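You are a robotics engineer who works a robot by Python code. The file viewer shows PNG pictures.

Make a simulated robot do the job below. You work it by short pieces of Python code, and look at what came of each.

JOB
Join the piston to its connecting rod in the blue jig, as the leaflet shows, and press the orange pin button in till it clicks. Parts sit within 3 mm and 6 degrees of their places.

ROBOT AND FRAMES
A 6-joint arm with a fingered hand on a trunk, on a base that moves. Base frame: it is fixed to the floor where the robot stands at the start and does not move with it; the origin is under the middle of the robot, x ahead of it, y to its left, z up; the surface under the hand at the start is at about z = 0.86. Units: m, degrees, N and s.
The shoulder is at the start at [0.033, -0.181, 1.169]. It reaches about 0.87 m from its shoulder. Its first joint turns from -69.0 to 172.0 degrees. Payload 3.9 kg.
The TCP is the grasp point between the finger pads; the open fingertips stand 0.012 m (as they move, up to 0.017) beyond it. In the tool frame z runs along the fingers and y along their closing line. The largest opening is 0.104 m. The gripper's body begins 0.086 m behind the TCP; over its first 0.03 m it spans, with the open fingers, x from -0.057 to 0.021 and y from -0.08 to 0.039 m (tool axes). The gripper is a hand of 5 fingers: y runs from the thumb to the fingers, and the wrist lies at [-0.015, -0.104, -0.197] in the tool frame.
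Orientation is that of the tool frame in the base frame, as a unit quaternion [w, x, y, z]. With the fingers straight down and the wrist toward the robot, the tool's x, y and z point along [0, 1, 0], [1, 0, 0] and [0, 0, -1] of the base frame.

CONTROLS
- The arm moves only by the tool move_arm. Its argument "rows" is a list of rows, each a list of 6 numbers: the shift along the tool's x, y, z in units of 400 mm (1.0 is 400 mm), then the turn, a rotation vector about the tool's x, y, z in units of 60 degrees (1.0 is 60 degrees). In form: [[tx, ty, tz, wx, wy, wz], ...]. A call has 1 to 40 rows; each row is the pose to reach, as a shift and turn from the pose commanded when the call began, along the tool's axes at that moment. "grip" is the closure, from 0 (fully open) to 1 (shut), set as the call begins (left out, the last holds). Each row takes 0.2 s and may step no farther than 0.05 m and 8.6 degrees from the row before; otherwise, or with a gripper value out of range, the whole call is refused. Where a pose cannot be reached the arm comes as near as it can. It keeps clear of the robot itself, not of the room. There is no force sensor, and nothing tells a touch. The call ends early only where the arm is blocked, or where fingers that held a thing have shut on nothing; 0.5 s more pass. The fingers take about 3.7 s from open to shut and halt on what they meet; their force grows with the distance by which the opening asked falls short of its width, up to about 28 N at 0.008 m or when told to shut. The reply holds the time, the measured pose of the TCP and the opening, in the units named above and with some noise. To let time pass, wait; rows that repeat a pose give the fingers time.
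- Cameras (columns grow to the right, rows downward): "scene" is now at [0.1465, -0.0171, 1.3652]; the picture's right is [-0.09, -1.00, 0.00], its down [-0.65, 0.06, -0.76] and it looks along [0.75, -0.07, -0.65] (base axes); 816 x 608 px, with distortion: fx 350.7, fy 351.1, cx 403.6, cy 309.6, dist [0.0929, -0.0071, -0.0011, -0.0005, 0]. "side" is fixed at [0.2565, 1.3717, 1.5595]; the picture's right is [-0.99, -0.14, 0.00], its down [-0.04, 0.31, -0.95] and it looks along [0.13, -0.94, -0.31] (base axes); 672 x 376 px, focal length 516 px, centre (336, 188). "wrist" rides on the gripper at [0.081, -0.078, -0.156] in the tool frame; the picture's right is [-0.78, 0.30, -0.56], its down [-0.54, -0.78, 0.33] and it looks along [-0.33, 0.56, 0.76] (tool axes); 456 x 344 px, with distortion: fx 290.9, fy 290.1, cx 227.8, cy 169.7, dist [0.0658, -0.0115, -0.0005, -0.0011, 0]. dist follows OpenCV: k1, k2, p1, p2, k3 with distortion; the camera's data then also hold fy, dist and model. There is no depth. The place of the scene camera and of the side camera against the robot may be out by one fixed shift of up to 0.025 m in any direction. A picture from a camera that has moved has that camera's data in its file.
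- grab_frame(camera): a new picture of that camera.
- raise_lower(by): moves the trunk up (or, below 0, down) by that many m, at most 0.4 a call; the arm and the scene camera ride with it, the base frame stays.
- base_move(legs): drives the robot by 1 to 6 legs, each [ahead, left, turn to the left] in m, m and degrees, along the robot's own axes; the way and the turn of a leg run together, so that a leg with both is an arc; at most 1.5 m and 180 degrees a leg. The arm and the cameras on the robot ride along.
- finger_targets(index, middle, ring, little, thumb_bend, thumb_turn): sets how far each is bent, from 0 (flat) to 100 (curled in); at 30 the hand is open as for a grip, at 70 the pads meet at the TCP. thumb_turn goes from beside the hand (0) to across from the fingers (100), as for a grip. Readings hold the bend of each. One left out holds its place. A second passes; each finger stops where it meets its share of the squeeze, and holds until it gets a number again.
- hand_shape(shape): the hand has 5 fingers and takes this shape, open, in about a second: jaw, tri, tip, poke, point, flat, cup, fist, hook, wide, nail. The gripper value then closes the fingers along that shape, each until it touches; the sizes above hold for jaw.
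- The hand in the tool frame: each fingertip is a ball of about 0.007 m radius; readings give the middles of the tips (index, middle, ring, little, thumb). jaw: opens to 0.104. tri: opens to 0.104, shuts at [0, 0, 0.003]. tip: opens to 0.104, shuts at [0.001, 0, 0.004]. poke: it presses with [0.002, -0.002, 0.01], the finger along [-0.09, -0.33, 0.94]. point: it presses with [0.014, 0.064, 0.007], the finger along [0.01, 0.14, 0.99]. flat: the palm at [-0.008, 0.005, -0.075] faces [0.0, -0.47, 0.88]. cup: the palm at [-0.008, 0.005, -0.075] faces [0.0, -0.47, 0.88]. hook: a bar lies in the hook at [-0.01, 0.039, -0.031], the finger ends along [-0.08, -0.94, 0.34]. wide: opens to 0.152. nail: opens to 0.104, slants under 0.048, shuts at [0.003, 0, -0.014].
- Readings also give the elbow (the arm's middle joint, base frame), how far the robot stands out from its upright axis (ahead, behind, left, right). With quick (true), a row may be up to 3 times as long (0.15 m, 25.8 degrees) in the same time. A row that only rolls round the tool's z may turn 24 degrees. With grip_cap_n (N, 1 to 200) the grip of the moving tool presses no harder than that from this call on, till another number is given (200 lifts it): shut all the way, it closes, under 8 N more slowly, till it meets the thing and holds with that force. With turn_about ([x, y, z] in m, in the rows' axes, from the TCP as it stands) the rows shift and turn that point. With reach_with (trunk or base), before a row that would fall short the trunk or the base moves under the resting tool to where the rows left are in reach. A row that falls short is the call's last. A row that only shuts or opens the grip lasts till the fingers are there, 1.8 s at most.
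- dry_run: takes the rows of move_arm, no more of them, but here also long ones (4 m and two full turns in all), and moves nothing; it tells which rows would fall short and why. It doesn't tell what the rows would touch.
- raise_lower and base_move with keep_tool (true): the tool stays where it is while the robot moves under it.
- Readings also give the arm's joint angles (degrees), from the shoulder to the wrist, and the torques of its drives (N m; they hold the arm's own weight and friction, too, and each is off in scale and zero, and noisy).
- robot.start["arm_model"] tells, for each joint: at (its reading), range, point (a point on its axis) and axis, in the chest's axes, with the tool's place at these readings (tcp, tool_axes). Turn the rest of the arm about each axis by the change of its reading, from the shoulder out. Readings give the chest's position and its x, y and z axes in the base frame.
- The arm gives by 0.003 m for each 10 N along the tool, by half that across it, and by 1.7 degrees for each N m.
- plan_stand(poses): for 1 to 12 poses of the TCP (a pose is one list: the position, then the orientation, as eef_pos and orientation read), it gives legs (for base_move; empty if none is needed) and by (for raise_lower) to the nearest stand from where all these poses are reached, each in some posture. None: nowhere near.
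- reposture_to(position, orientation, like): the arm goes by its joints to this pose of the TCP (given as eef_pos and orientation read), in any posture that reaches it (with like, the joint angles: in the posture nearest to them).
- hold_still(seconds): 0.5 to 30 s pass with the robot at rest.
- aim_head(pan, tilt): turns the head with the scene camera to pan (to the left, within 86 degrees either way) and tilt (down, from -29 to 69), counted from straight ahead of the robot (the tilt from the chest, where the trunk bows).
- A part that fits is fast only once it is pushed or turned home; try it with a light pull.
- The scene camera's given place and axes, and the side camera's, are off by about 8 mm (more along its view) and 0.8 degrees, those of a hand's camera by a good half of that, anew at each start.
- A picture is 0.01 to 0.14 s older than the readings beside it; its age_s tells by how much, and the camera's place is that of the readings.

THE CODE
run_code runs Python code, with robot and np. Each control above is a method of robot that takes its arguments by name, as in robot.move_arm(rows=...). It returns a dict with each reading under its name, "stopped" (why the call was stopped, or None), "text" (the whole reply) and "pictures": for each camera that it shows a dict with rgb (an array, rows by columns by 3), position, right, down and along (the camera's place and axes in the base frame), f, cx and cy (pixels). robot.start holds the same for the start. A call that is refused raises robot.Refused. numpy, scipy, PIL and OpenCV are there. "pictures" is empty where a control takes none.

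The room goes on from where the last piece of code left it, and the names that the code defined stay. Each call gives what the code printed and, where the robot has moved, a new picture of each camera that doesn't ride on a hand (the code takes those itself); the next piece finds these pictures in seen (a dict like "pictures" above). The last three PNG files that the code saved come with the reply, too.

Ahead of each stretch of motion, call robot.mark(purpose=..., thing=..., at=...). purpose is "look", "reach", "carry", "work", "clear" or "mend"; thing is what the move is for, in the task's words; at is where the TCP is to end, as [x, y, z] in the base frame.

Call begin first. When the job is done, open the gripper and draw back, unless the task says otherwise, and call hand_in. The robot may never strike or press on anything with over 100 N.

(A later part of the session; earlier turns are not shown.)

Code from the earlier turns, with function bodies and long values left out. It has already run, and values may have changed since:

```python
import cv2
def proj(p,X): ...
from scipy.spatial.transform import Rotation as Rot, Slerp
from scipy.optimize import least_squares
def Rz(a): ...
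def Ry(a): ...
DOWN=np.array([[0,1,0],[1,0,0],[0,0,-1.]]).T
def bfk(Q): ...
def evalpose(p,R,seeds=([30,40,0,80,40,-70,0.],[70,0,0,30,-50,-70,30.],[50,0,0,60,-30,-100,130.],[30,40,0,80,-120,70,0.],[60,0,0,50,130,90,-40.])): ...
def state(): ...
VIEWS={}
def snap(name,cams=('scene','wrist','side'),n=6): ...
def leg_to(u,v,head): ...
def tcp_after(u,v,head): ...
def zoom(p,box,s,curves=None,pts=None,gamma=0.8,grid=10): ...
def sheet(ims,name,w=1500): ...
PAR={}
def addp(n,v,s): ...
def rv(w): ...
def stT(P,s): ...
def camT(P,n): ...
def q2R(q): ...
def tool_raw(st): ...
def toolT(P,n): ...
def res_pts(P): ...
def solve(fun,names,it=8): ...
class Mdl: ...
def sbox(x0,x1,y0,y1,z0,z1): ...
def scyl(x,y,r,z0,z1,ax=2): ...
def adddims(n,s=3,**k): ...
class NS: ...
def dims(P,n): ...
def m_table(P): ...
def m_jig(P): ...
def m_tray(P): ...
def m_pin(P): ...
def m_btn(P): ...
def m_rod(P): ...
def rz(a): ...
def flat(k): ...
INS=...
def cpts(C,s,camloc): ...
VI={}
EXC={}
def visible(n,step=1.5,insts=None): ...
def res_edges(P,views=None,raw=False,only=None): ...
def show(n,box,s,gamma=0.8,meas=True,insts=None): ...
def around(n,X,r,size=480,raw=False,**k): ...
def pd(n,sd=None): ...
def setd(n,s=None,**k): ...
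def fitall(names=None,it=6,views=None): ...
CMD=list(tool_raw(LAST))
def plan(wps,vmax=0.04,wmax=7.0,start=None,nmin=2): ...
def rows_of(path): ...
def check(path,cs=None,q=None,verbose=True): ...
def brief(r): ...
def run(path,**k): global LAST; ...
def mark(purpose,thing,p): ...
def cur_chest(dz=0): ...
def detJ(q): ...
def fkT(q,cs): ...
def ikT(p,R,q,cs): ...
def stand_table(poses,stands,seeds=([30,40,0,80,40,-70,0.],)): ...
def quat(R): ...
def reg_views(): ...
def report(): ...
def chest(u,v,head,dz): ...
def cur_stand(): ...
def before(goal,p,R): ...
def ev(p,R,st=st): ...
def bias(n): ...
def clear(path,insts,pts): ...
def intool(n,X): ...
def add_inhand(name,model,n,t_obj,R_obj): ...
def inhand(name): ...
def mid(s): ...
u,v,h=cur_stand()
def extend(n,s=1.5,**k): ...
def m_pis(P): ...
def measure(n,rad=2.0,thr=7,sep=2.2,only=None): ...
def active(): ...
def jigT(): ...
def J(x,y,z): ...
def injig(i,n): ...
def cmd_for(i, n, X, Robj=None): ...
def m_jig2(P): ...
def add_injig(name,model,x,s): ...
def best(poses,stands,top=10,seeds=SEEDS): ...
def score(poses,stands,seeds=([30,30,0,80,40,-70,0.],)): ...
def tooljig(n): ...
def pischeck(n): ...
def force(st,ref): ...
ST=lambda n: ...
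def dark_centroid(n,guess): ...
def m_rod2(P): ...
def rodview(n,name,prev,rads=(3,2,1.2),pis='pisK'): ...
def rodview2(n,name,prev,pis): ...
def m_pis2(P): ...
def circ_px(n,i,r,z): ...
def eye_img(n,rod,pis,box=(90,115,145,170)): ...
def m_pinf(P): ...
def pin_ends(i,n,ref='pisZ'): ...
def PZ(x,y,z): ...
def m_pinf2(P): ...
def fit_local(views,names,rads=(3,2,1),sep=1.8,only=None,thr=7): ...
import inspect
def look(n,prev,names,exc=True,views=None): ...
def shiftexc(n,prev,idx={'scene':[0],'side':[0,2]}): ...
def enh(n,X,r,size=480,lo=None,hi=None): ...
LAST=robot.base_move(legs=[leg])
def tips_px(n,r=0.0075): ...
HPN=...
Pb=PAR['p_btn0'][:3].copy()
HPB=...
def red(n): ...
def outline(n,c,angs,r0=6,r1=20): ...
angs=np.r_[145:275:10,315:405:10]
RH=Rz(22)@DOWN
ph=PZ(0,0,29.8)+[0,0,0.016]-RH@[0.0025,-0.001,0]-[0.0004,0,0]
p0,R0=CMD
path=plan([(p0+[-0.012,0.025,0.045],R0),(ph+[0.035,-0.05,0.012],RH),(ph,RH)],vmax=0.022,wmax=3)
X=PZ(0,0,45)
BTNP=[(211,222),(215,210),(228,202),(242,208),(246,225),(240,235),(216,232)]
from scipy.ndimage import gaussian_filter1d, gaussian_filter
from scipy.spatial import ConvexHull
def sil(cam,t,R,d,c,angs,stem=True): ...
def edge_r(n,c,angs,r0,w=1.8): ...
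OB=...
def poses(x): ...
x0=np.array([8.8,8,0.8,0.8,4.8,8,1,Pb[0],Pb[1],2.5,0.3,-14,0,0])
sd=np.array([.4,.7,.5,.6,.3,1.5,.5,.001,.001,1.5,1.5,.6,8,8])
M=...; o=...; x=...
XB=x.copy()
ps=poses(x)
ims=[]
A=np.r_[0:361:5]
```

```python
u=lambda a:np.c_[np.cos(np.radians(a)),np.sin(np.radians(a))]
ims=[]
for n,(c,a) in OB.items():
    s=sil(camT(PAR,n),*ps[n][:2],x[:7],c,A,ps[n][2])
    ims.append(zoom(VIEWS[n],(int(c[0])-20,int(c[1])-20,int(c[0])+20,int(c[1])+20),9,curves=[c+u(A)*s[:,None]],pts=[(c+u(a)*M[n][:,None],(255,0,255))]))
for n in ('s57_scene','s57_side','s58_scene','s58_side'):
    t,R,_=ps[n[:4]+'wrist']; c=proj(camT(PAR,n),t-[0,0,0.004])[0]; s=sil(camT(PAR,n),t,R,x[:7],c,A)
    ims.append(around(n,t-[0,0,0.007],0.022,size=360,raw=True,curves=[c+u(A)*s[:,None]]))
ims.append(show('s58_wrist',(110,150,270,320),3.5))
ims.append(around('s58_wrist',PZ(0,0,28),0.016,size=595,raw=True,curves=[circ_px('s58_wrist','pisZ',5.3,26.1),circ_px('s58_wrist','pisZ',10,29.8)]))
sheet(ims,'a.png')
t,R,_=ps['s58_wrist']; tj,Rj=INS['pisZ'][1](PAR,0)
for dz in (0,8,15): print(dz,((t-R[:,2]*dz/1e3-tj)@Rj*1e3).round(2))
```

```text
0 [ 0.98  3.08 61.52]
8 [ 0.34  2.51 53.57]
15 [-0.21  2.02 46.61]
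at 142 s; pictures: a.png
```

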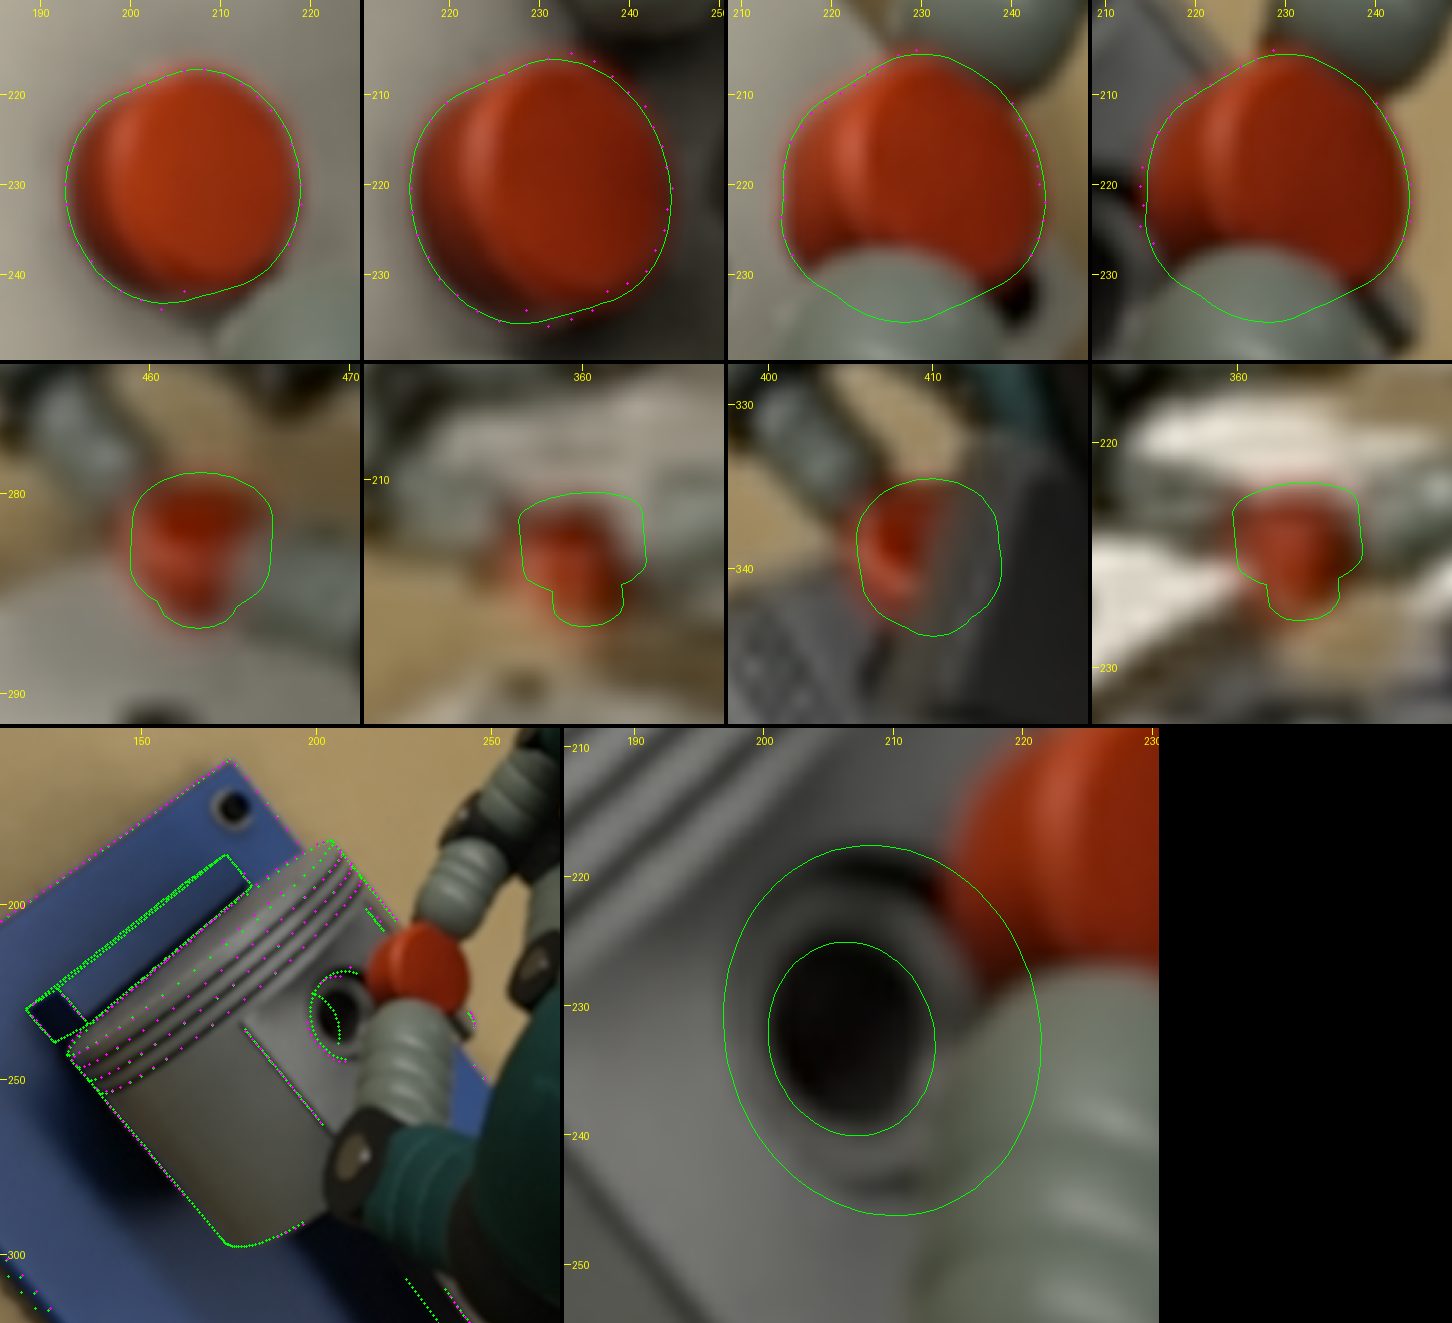

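```python
hole=np.array([XB[7],XB[8],0.8748])
print('hole in tool',[ (intool(n,hole)*1e3).round(2) for n in ('s54','s55','s56')])
Rh=rv([4.5,-1.6,0]); th=np.array([2.45,0.75,-14.0])
print('head bottom',th+Rh[:,2]*8,'stem at 12',th+Rh[:,2]*12,'tip',th+Rh[:,2]*15)
def btn_in(n):
    t,R=toolT(PAR,n+'_w'); tj,Rj=INS['pisZ'][1](PAR,0)
    return [((t+R@(th+Rh[:,2]*d)/1e3-tj)@Rj*1e3).round(2) for d in (0,8,15)]
t,R=toolT(PAR,'s58_w'); ax=R@Rh[:,2]; tgt=-INS['pisZ'][1](PAR,0)[1][:,2]
dR=Rot.from_rotvec(np.cross(ax,tgt)).as_matrix(); R1=dR@R
t1=PZ(0,0,29.5)-R1@(th+Rh[:,2]*15)/1e3
pc=CMD[0]+t1-t; Rc=dR@CMD[1]; print(pc-CMD[0])
path=plan([(pc+[0,0,0.008],Rc),(pc,Rc)],vmax=0.004,wmax=1.5); check(path)
run(path)
look('s59','s58',[]); shiftexc('s59','s58',{'scene':[0],'side':[0]})
fit_local(['s59_wrist'],['v_s59_wrist'],(3,2,1))
print(btn_in('s59'),bias('s59'),force(ST('s59'),ST('s58')),LAST['fingertips'])
X=PZ(0,0,38)
sheet([around(n,X,r,raw=True) for n,r in (('s59_scene',.05),('s59_side',.05),('s59_wrist',.03))]+[show('s59_wrist',(120,150,280,320),2.8)]+[zoom(VIEWS[n],(200,195,255,250),8.7) for n in ('s58_wrist','s59_wrist')],'a.png')
```

```text
hole in tool [array([ 1.9 ,  0.22, -6.27]), array([ 2.02, -0.72, -6.21]), array([ 2.05,  0.2 , -1.74])]
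head bottom [ 2.2269  0.1224 -6.0278] stem at 12 [ 2.1153 -0.1914 -2.0417] tip [ 2.0316 -0.4267  0.9479]
[-0.0001 -0.0021 -0.0167]
8 rows; min margin 22.4 max err 0.0 elbow z min 103.7 max step 3.0 end [ -5.  25.   0. 120.  32. -71.  -5.]
t 144.0 stopped None tcp [0.4088 0.0457 0.9403] err mm [-1.2  0.7  0.1] deg [-0.04  0.31 -0.19] gap 0.0139 bend [74.0, 99.0, 100.0, 100.0, 50.0, 100.0] 
 q [-4.6, 23.6, 0.0, 121.0, 31.2, -72.3, -5.3] tq [7.42, 5.14, -0.12, 7.41, -0.71, 0.67, 0.14]
n 342 med 0.13
v_s59_wrist [-0.0006  0.0003 -0.0014  0.0517  0.01   -0.0276] [0.0002 0.0002 0.0003 0.0558 0.045  0.0535]
[array([-0.36, -0.57, 43.75]), array([-0.38, -0.59, 35.75]), array([-0.39, -0.61, 28.75])] [-0.0007  0.0016  0.0005] (array([ 0.2,  0.2, -0.8]), array([1.3, 0.8, 1.5])) [[0.0033, 0.0141, -0.0137], [-0.0072, -0.0028, -0.0578], [-0.025, -0.0046, -0.064], [-0.0369, -0.0067, -0.0693], [0.0033, -0.015, -0.0162]]
at 144 s; pictures: scene, side, a.png
```

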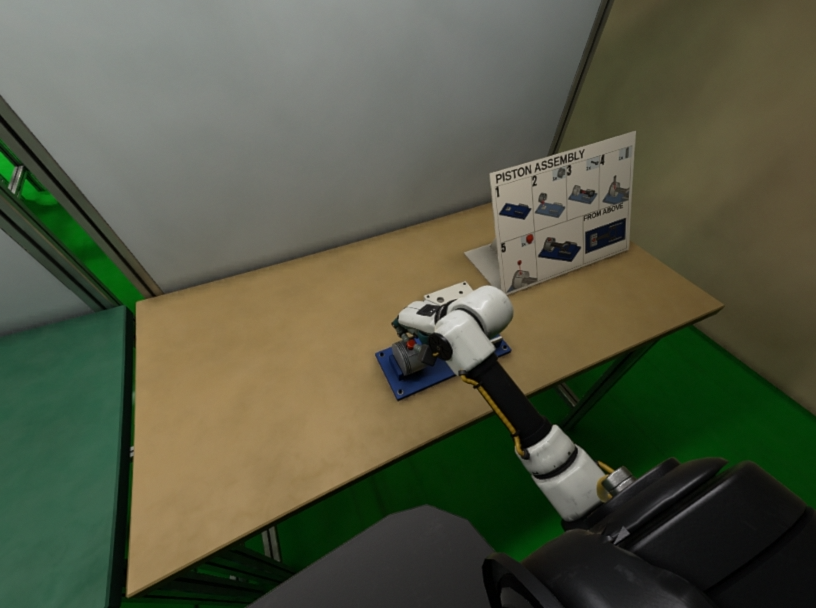

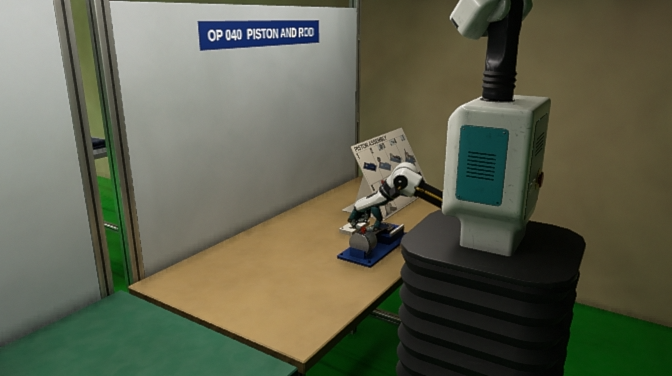

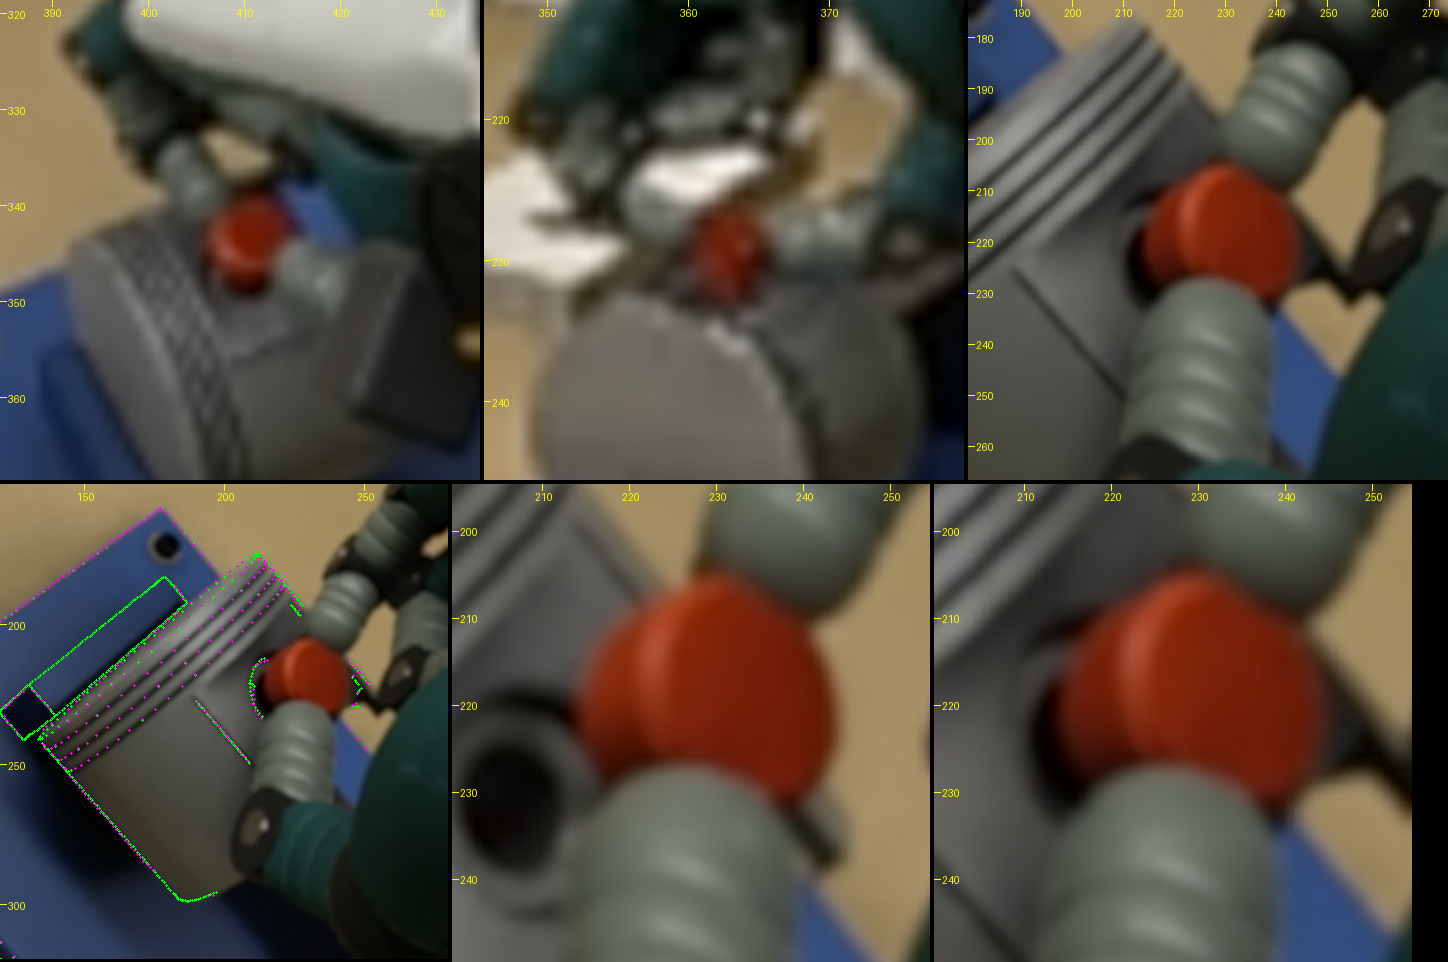

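```python
p0,R0=CMD
path=plan([(p0+[0.0005,0.0007,-0.0015],R0),(p0+[0.0005,0.0008,-0.0055],R0)],vmax=0.002,wmax=1.5); check(path)
run(path)
look('s60','s59',[]); shiftexc('s60','s59',{'scene':[0],'side':[0]})
fit_local(['s60_wrist'],['v_s60_wrist'],(3,2,1))
print(btn_in('s60'),bias('s60'),force(ST('s60'),ST('s59')),LAST['fingertips'])
X=PZ(0,0,35)
sheet([around(n,X,r,raw=True) for n,r in (('s60_scene',.05),('s60_side',.05),('s60_wrist',.03))]+[show('s60_wrist',(120,150,280,320),2.8)]+[zoom(VIEWS[n],(200,195,255,250),8.7) for n in ('s59_wrist','s60_wrist')],'a.png')
```

```text
5 rows; min margin 24.0 max err 0.01 elbow z min 104.0 max step 0.2 end [ -5.  24.   0. 119.  32. -70.  -6.]
t 145.3 stopped None tcp [0.4102 0.045  0.9352] err mm [-0.3 -0.7  0.5] deg [ 0.03  0.16 -0.12] gap 0.0139 bend [74.0, 99.0, 100.0, 100.0, 50.0, 100.0] 
 q [-4.7, 23.2, 0.0, 120.1, 31.1, -71.5, -5.9] tq [6.99, 6.38, 0.42, 7.35, -0.59, 0.61, 0.07]
n 335 med 0.14
v_s60_wrist [ 0.0007 -0.0005 -0.0009  0.0013 -0.038  -0.0753] [0.0002 0.0002 0.0003 0.0545 0.0446 0.0548]
[array([ 0.66, -0.93, 38.63]), array([ 0.65, -0.95, 30.63]), array([ 0.65, -0.96, 23.63])] [-0.0001  0.0005  0.0009] (array([ 0.5,  0.2, -0. ]), array([1.3, 0.8, 1.5])) [[0.0033, 0.0141, -0.0137], [-0.0072, -0.0028, -0.0578], [-0.025, -0.0046, -0.064], [-0.0369, -0.0067, -0.0693], [0.0033, -0.015, -0.0162]]
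at 145 s; pictures: scene, side, a.png
```

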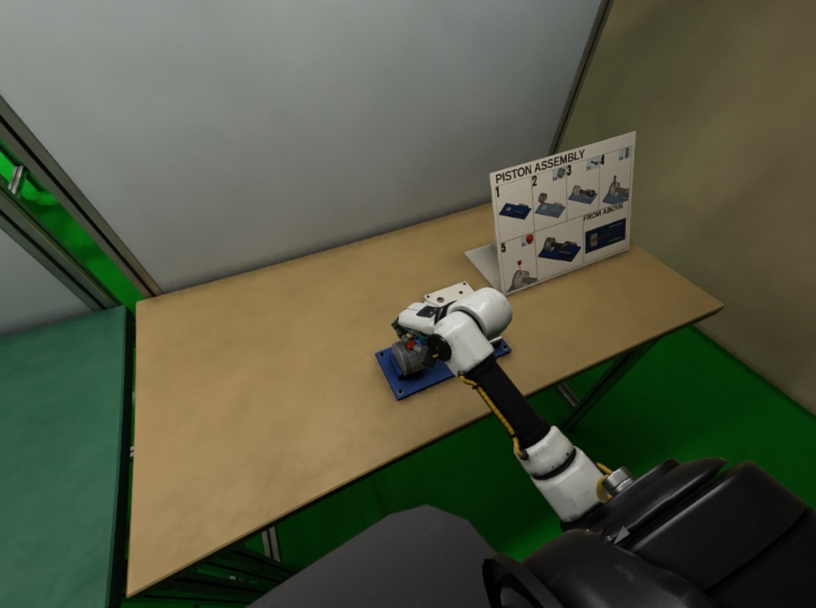

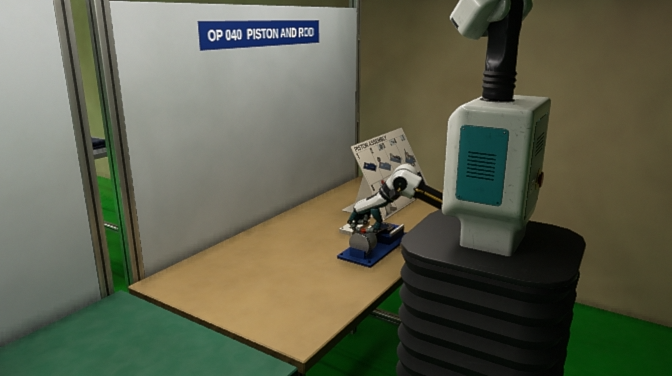

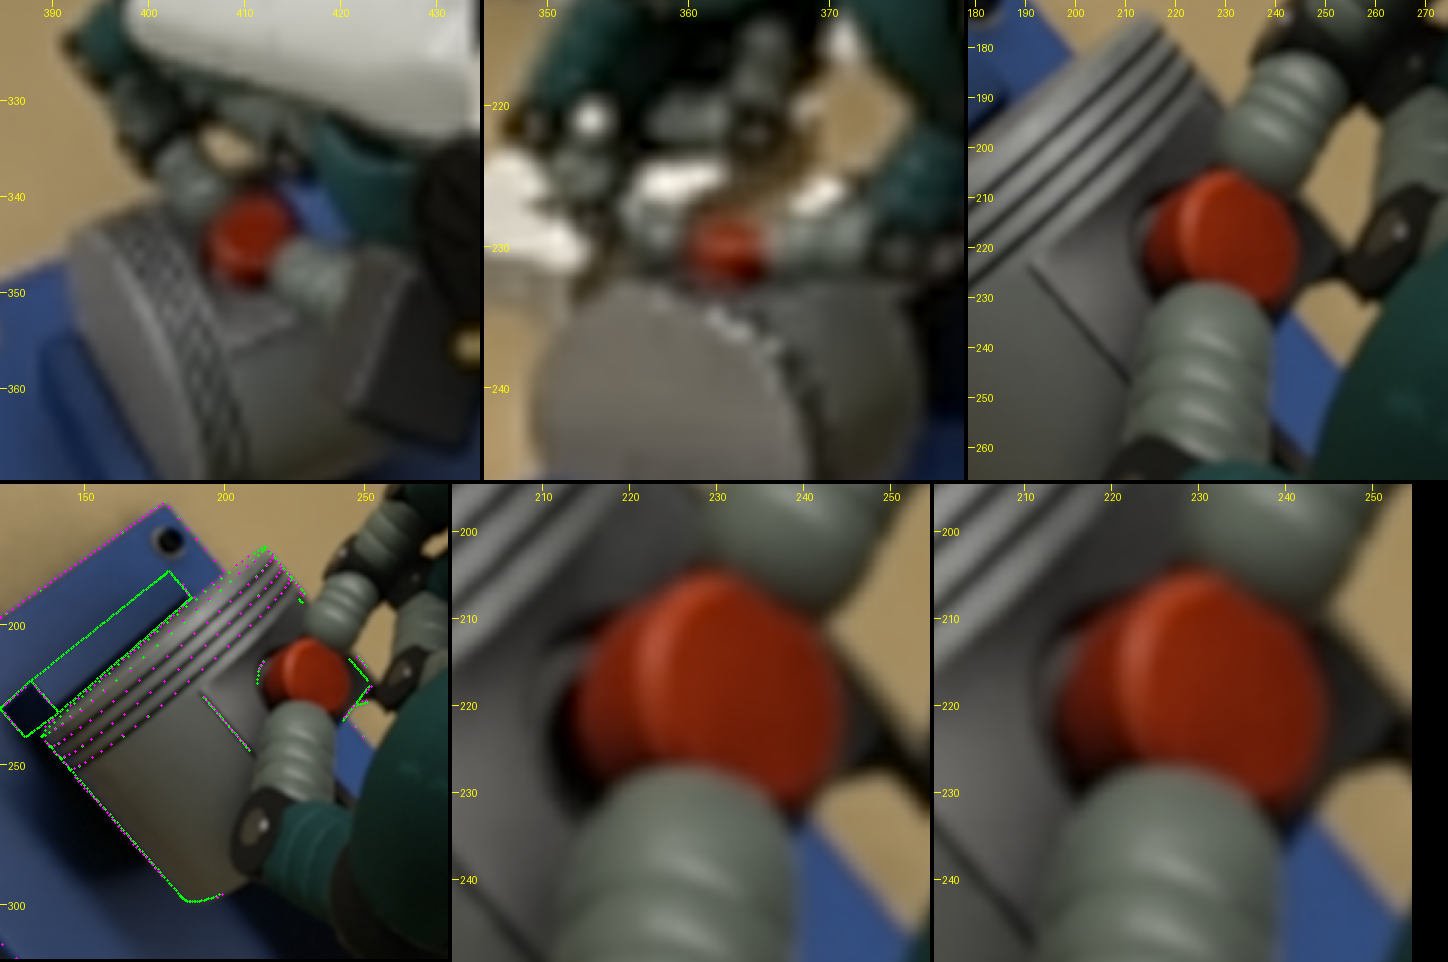

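```python
p0,R0=CMD
run([(p0+[-0.0004,0.0008,-0.0003],R0),(p0+[-0.0005,0.0011,-0.0012],R0),(p0+[-0.0005,0.0011,-0.002],R0)])
look('s61','s60',[]); shiftexc('s61','s60',{'scene':[0],'side':[0]})
fit_local(['s61_wrist'],['v_s61_wrist'],(3,2,1))
print(btn_in('s61'),bias('s61'),force(ST('s61'),ST('s59')),LAST['fingertips'])
X=PZ(0,0,35)
sheet([around(n,X,r,raw=True) for n,r in (('s61_scene',.05),('s61_side',.05),('s61_wrist',.03))]+[show('s61_wrist',(120,150,280,320),2.8)]+[zoom(VIEWS[n],(200,195,255,250),8.7) for n in ('s60_wrist','s61_wrist')],'a.png')
```

```text
t 146.0 stopped None tcp [0.409  0.0477 0.9351] err mm [-1.   0.8  2.4] deg [ 0.03  0.16 -0.12] gap 0.0147 bend [73.0, 99.0, 100.0, 100.0, 50.0, 100.0] 
 q [-4.7, 22.5, 0.0, 120.2, 30.5, -71.8, -6.2] tq [5.47, 4.34, 0.33, 6.5, -0.29, 0.49, 0.1]
n 328 med 0.14
v_s61_wrist [-0.0006  0.0005 -0.0006 -0.0205 -0.0726 -0.0687] [0.0002 0.0002 0.0002 0.0536 0.044  0.0549]
[array([-0.11,  1.45, 38.35]), array([-0.12,  1.42, 30.35]), array([-0.13,  1.39, 23.35])] [-0.0004  0.0017  0.0027] (array([-0.7, -1.6,  3.7]), array([1.3, 0.8, 1.5])) [[0.0033, 0.0141, -0.0137], [-0.0072, -0.0028, -0.0578], [-0.025, -0.0046, -0.064], [-0.0369, -0.0067, -0.0693], [0.0027, -0.0143, -0.0159]]
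at 146 s; pictures: scene, side, a.png
```

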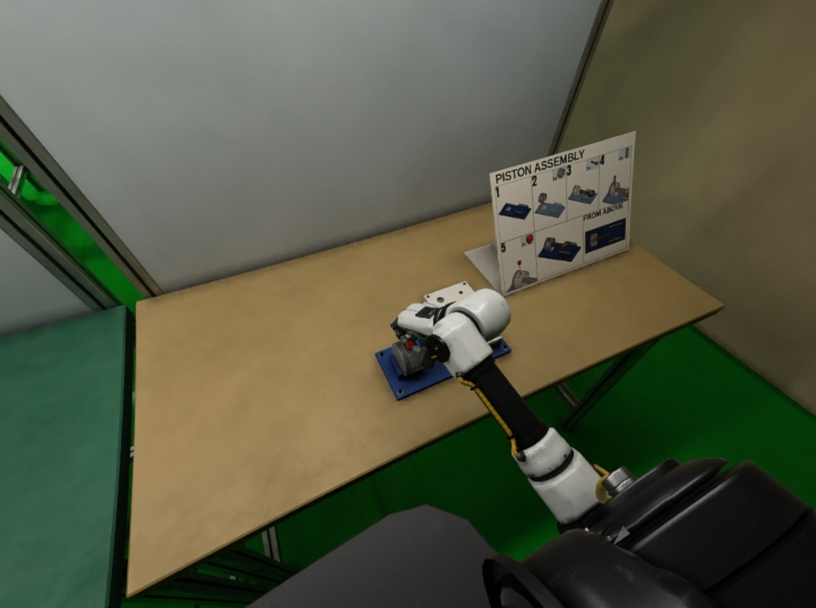

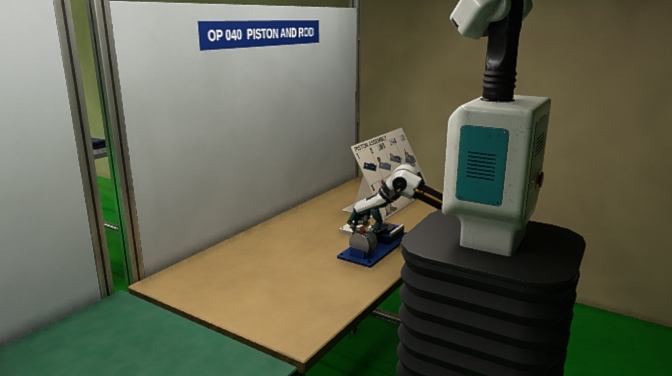

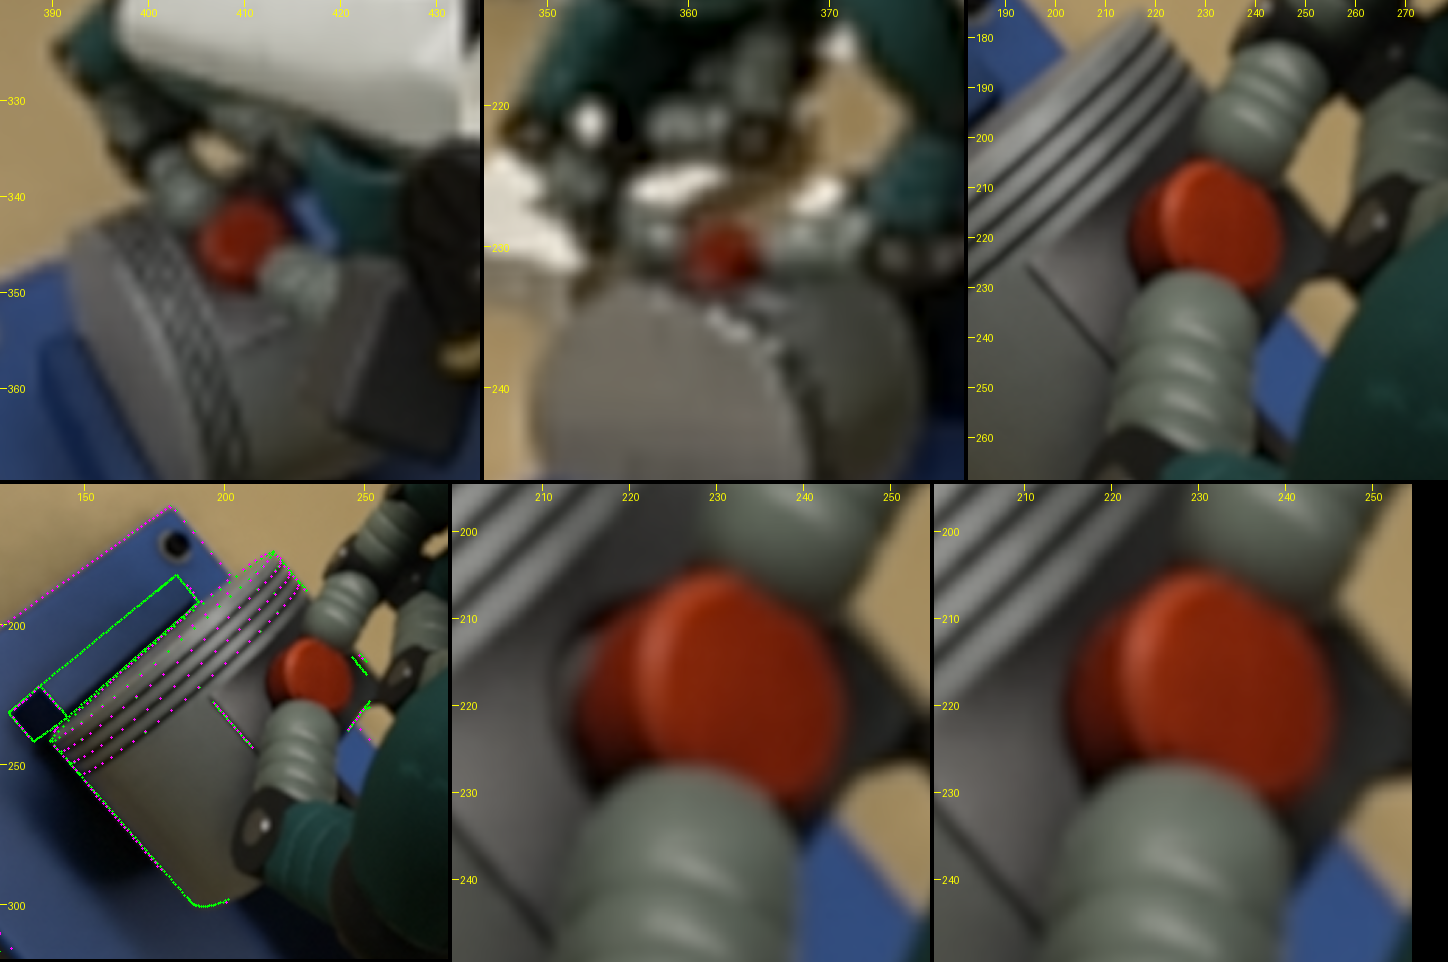

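```python
p0,R0=CMD
run([(p0+[0.0001,-0.0005,0],R0),(p0+[0.0001,-0.0009,0],R0)])
look('s62','s61',[])
fit_local(['s62_wrist'],['v_s62_wrist'],(3,2,1))
print(btn_in('s62'),bias('s62'),force(ST('s62'),ST('s59')),LAST['fingertips'])
X=PZ(0,0,35)
sheet([around(n,X,r,raw=True) for n,r in (('s62_scene',.05),('s62_side',.05),('s62_wrist',.03))]+[show('s62_wrist',(120,150,280,320),2.8)]+[zoom(VIEWS[n],(200,195,255,250),8.7) for n in ('s61_wrist','s62_wrist')],'a.png')
```

```text
t 146.7 stopped None tcp [0.409  0.0472 0.9348] err mm [-1.2  1.2  2.1] deg [ 0.03  0.16 -0.12] gap 0.0145 bend [73.0, 99.0, 100.0, 100.0, 50.0, 100.0] 
 q [-4.7, 22.7, 0.0, 120.1, 30.7, -71.6, -6.2] tq [5.15, 6.02, 0.27, 6.05, -0.5, 0.4, 0.12]
n 332 med 0.15
v_s62_wrist [-0.0007  0.0006 -0.0007 -0.0099 -0.0658 -0.0753] [0.0002 0.0002 0.0002 0.0535 0.0442 0.0545]
[array([-0.2 ,  1.01, 38.11]), array([-0.21,  0.98, 30.11]), array([-0.21,  0.95, 23.11])] [-0.0006  0.0022  0.0024] (array([-0.6, -0.2,  3.9]), array([1.3, 0.8, 1.5])) [[0.0033, 0.0141, -0.0137], [-0.0072, -0.0028, -0.0578], [-0.025, -0.0046, -0.064], [-0.0369, -0.0067, -0.0693], [0.0027, -0.0143, -0.0159]]
at 147 s; pictures: scene, side, a.png
```

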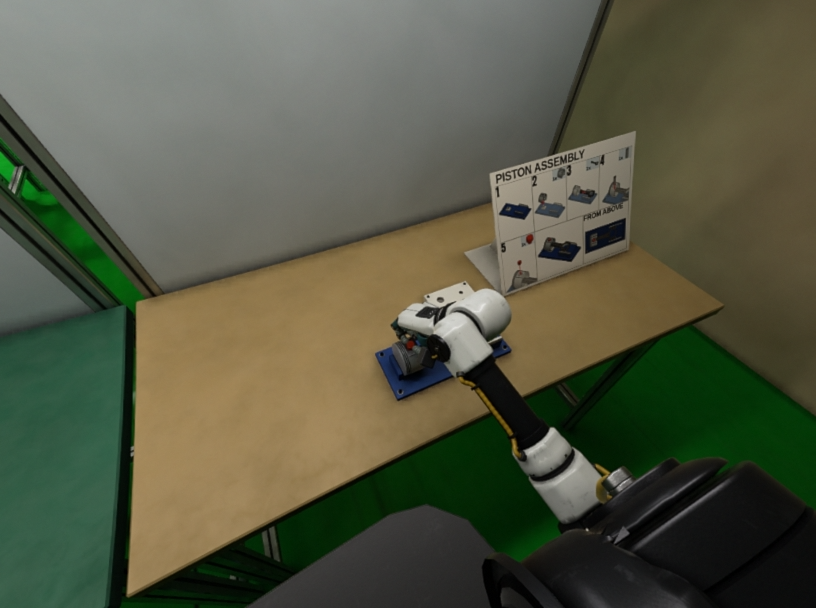

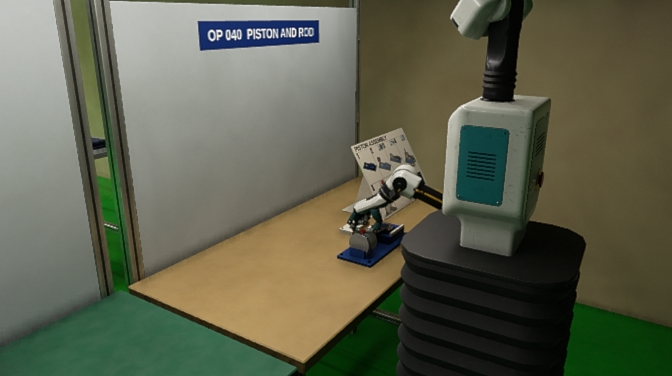

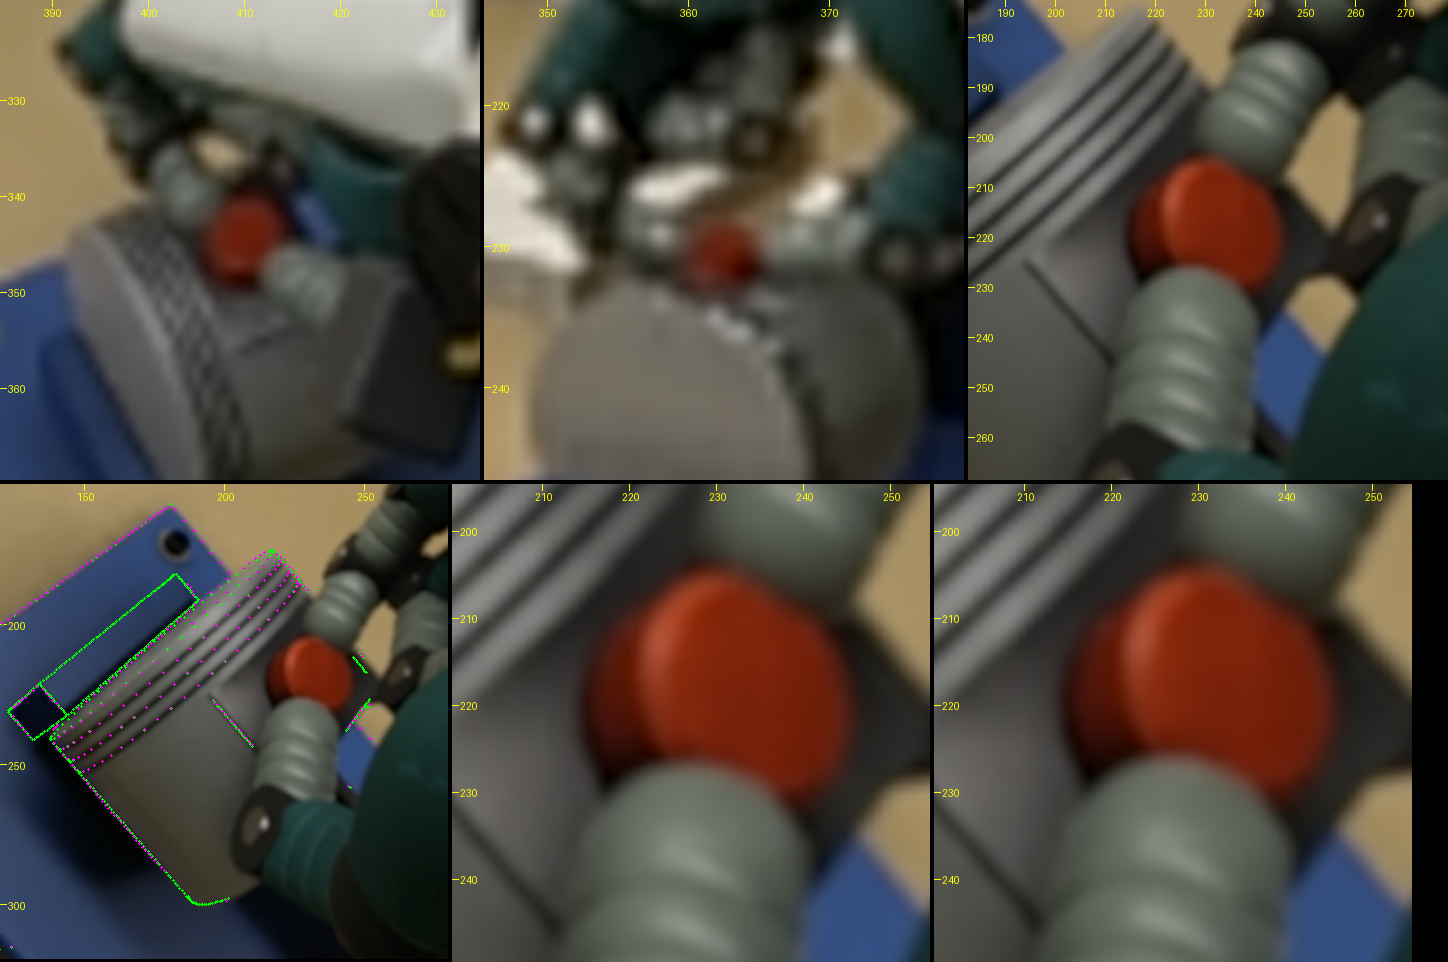

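```python
p0,R0=CMD
mark('clear','orange pin button',p0+[0,0,0.016])
run([(p0+[0,-0.0005,0.0005],R0),(p0+[0,-0.0006,0.001],R0),(p0+[0,-0.0006,0.002],R0),(p0+[0,-0.0006,0.004],R0),(p0+[0,-0.0006,0.009],R0),(p0+[0,-0.0006,0.014],R0),(p0+[0,-0.0006,0.016],R0)],grip=0.72)
look('s63','s62',[]); shiftexc('s63','s62',{'scene':[0],'side':[0]})
c=proj(camT(PAR,'s63_wrist'),PZ(0,0,34))[0]
EXC['s63_wrist']=[HPN,[tuple(c+17*v) for v in u(np.r_[0:360:30])]]
fit_local(['s63_wrist'],['v_s63_wrist'],(3,2,1))
X=PZ(0,0,35)
sheet([around(n,X,r,raw=True) for n,r in (('s63_scene',.05),('s63_side',.05),('s63_wrist',.03))]+[around('s63_wrist',X,.016,raw=True,curves=[circ_px('s63_wrist','pisZ',8.65,z)]) for z in (34.4,36,37.5)],'a.png')
```

```text
t 149.1 stopped None tcp [0.4086 0.0462 0.9476] err mm [-1.6  0.8 -1.1] deg [ 0.03  0.16 -0.12] gap 0.0312 bend [70.0, 93.0, 95.0, 96.0, 50.0, 100.0] 
 q [-4.3, 24.2, 0.0, 122.1, 31.6, -73.3, -4.3] tq [7.42, 5.88, 0.34, 7.83, -0.53, 0.64, 0.21]
n 364 med 0.14
v_s63_wrist [-0.0003 -0.0008 -0.0004  0.0045  0.064  -0.0556] [0.0002 0.0002 0.0003 0.0574 0.0477 0.0536]
at 149 s; pictures: scene, side, a.png
```

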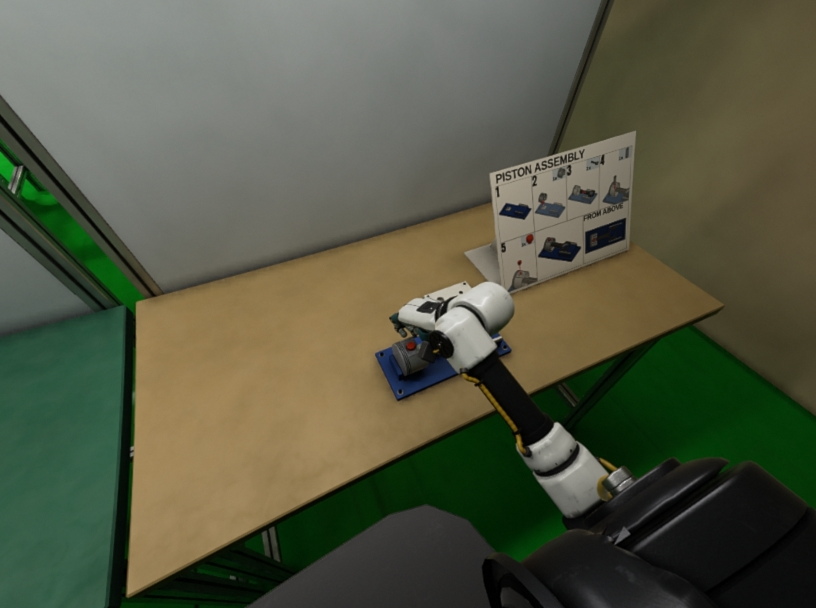

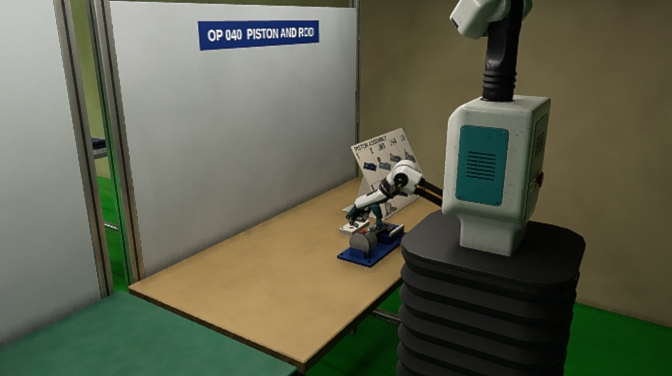

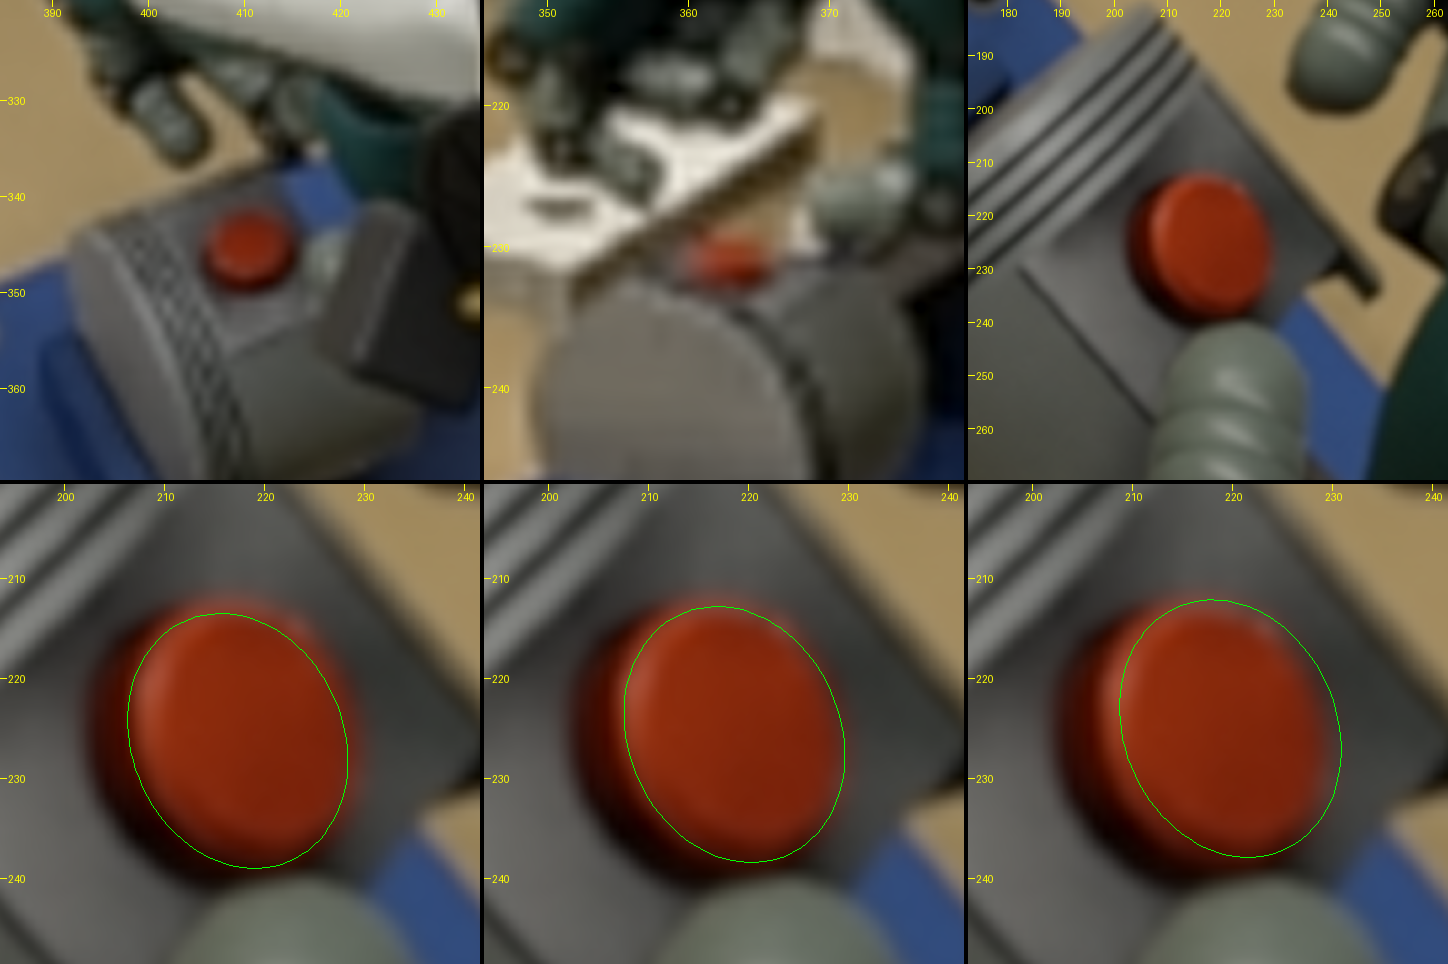

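```python
def btn_h(n,angs=np.r_[-95:45:6],z0=35):
    cam=camT(PAR,n); Rj=INS['pisZ'][1](PAR,0)[1]; c=proj(cam,PZ(0,0,z0-1))[0]; z=np.array([z0,0.,0.])
    for it in range(3):
        m=edge_r(n,c,angs,sil(cam,PZ(z[1],z[2],z[0]),Rj,XB[:7],c,angs,False))
        o=least_squares(lambda z:np.r_[(sil(cam,PZ(z[1],z[2],z[0]),Rj,XB[:7],c,angs,False)-m)/.3,z[1:]/.25],z,loss='soft_l1'); z=o.x
    return z.round(2),np.std(o.fun[:-2]*.3).round(2)
print(btn_h('s63_wrist'))
lean=lambda yaw,a: Rz(yaw)@Ry(-a)@DOWN
print(lean(22,10)[:,2],CMD[1][:,2])
s=[(*cur_stand(),0.17)]
for yaw in (22,35):
    print([(a,ev(PZ(0,0,45),lean(yaw,a),s)) for a in (5,10,15)])
RP=lean(24,10); tipP=np.array([0.002,-0.002,0.003])
pp=PZ(0,0,35.5+7+19)-RP@tipP-[-0.0007,0.001,0]
path=plan([(pp,RP)],vmax=0.012,wmax=3); check(path)
mark('reach','orange pin button',pp-[0,0,0.019])
run(path)
LAST=robot.hand_shape(shape='poke'); print(LAST['text'])
look('s64','s63',[],exc=False)
X=PZ(0,0,60)
sheet([around(n,X,r,raw=True,curves=tips_px(n)) for n,r in (('s64_scene',.08),('s64_side',.1),('s64_wrist',.07))]+[show('s64_wrist',(0,0,456,344),2)],'a.png')
```

```text
(array([35.87,  0.09,  0.19]), np.float64(0.25))
[ 0.161   0.065  -0.9848] [ 0.0704  0.0566 -0.9959]
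[(5, ((20, -15, 103), array([ -4.,  24.,   0., 123.,  30., -74.,  -5.]))), (10, ((19, -13, 104), array([ -8.,  26.,   0., 124.,  31., -65.,  -4.]))), (15, ((19, -12, 105), array([-12.,  29.,   0., 125.,  32., -56.,  -3.])))]
[(5, ((23, -15, 105), array([ -3.,  31.,   0., 121.,  45., -73., -15.]))), (10, ((22, -13, 106), array([ -7.,  34.,   0., 122.,  48., -63., -15.]))), (15, ((22, -12, 107), array([-11.,  38.,   0., 122.,  51., -54., -15.])))]
5 rows; min margin 18.3 max err 0.0 elbow z min 104.5 max step 1.6 end [ -7.  30.   0. 126.  35. -66.  -2.]
t 150.4 stopped None tcp [0.4095 0.0485 0.9754] err mm [-1.9  1.9 -0.5] deg [ 0.07  0.23 -0.08] gap 0.0312 bend [70.0, 93.0, 95.0, 96.0, 50.0, 100.0] 
 q [-6.7, 28.8, 0.0, 126.4, 34.0, -68.3, -2.7] tq [7.04, 6.83, 0.01, 7.45, -0.58, 0.59, 0.21]
time_s: 152.0
eef_pos: [0.3924, -0.1273, 0.9753]
orientation: [0.063, 0.709, 0.7, 0.061]
finger_gap: 0.0
shape: poke
bend: [70.0, 90.0, 91.0, 92.0, 100.0, 93.0]
fingertips: [[0.0016, 0.0032, 0.0047], [-0.0093, -0.0035, -0.0426], [-0.0254, -0.0067, -0.0487], [-0.038, -0.0081, -0.0557], [0.0107, 0.0, -0.0382]]
joint angles: [-7.0, 28.4, 0.0, 126.5, 33.5, -67.9, -2.9]
joint torques: [6.83, 6.41, -0.22, 7.28, -0.71, 0.69, 0.14]
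elbow: [-0.0227, -0.0418, 1.051]
trunk travel left (down, up): [-0.445, 0.012]
robot x, y, heading: [0.0975, 0.2762, -22.0]
stands out: [0.468, 0.32, 0.287, 0.413]
chest position: [0.0691, 0.2822, 1.3423]
chest axes: [[0.9272, -0.3746, -0.0006], [0.3746, 0.9272, 0.0029], [-0.0006, -0.0029, 1.0]]
head pan, tilt: [-28.0, 50.0]
at 152 s; pictures: scene, side, a.png
```

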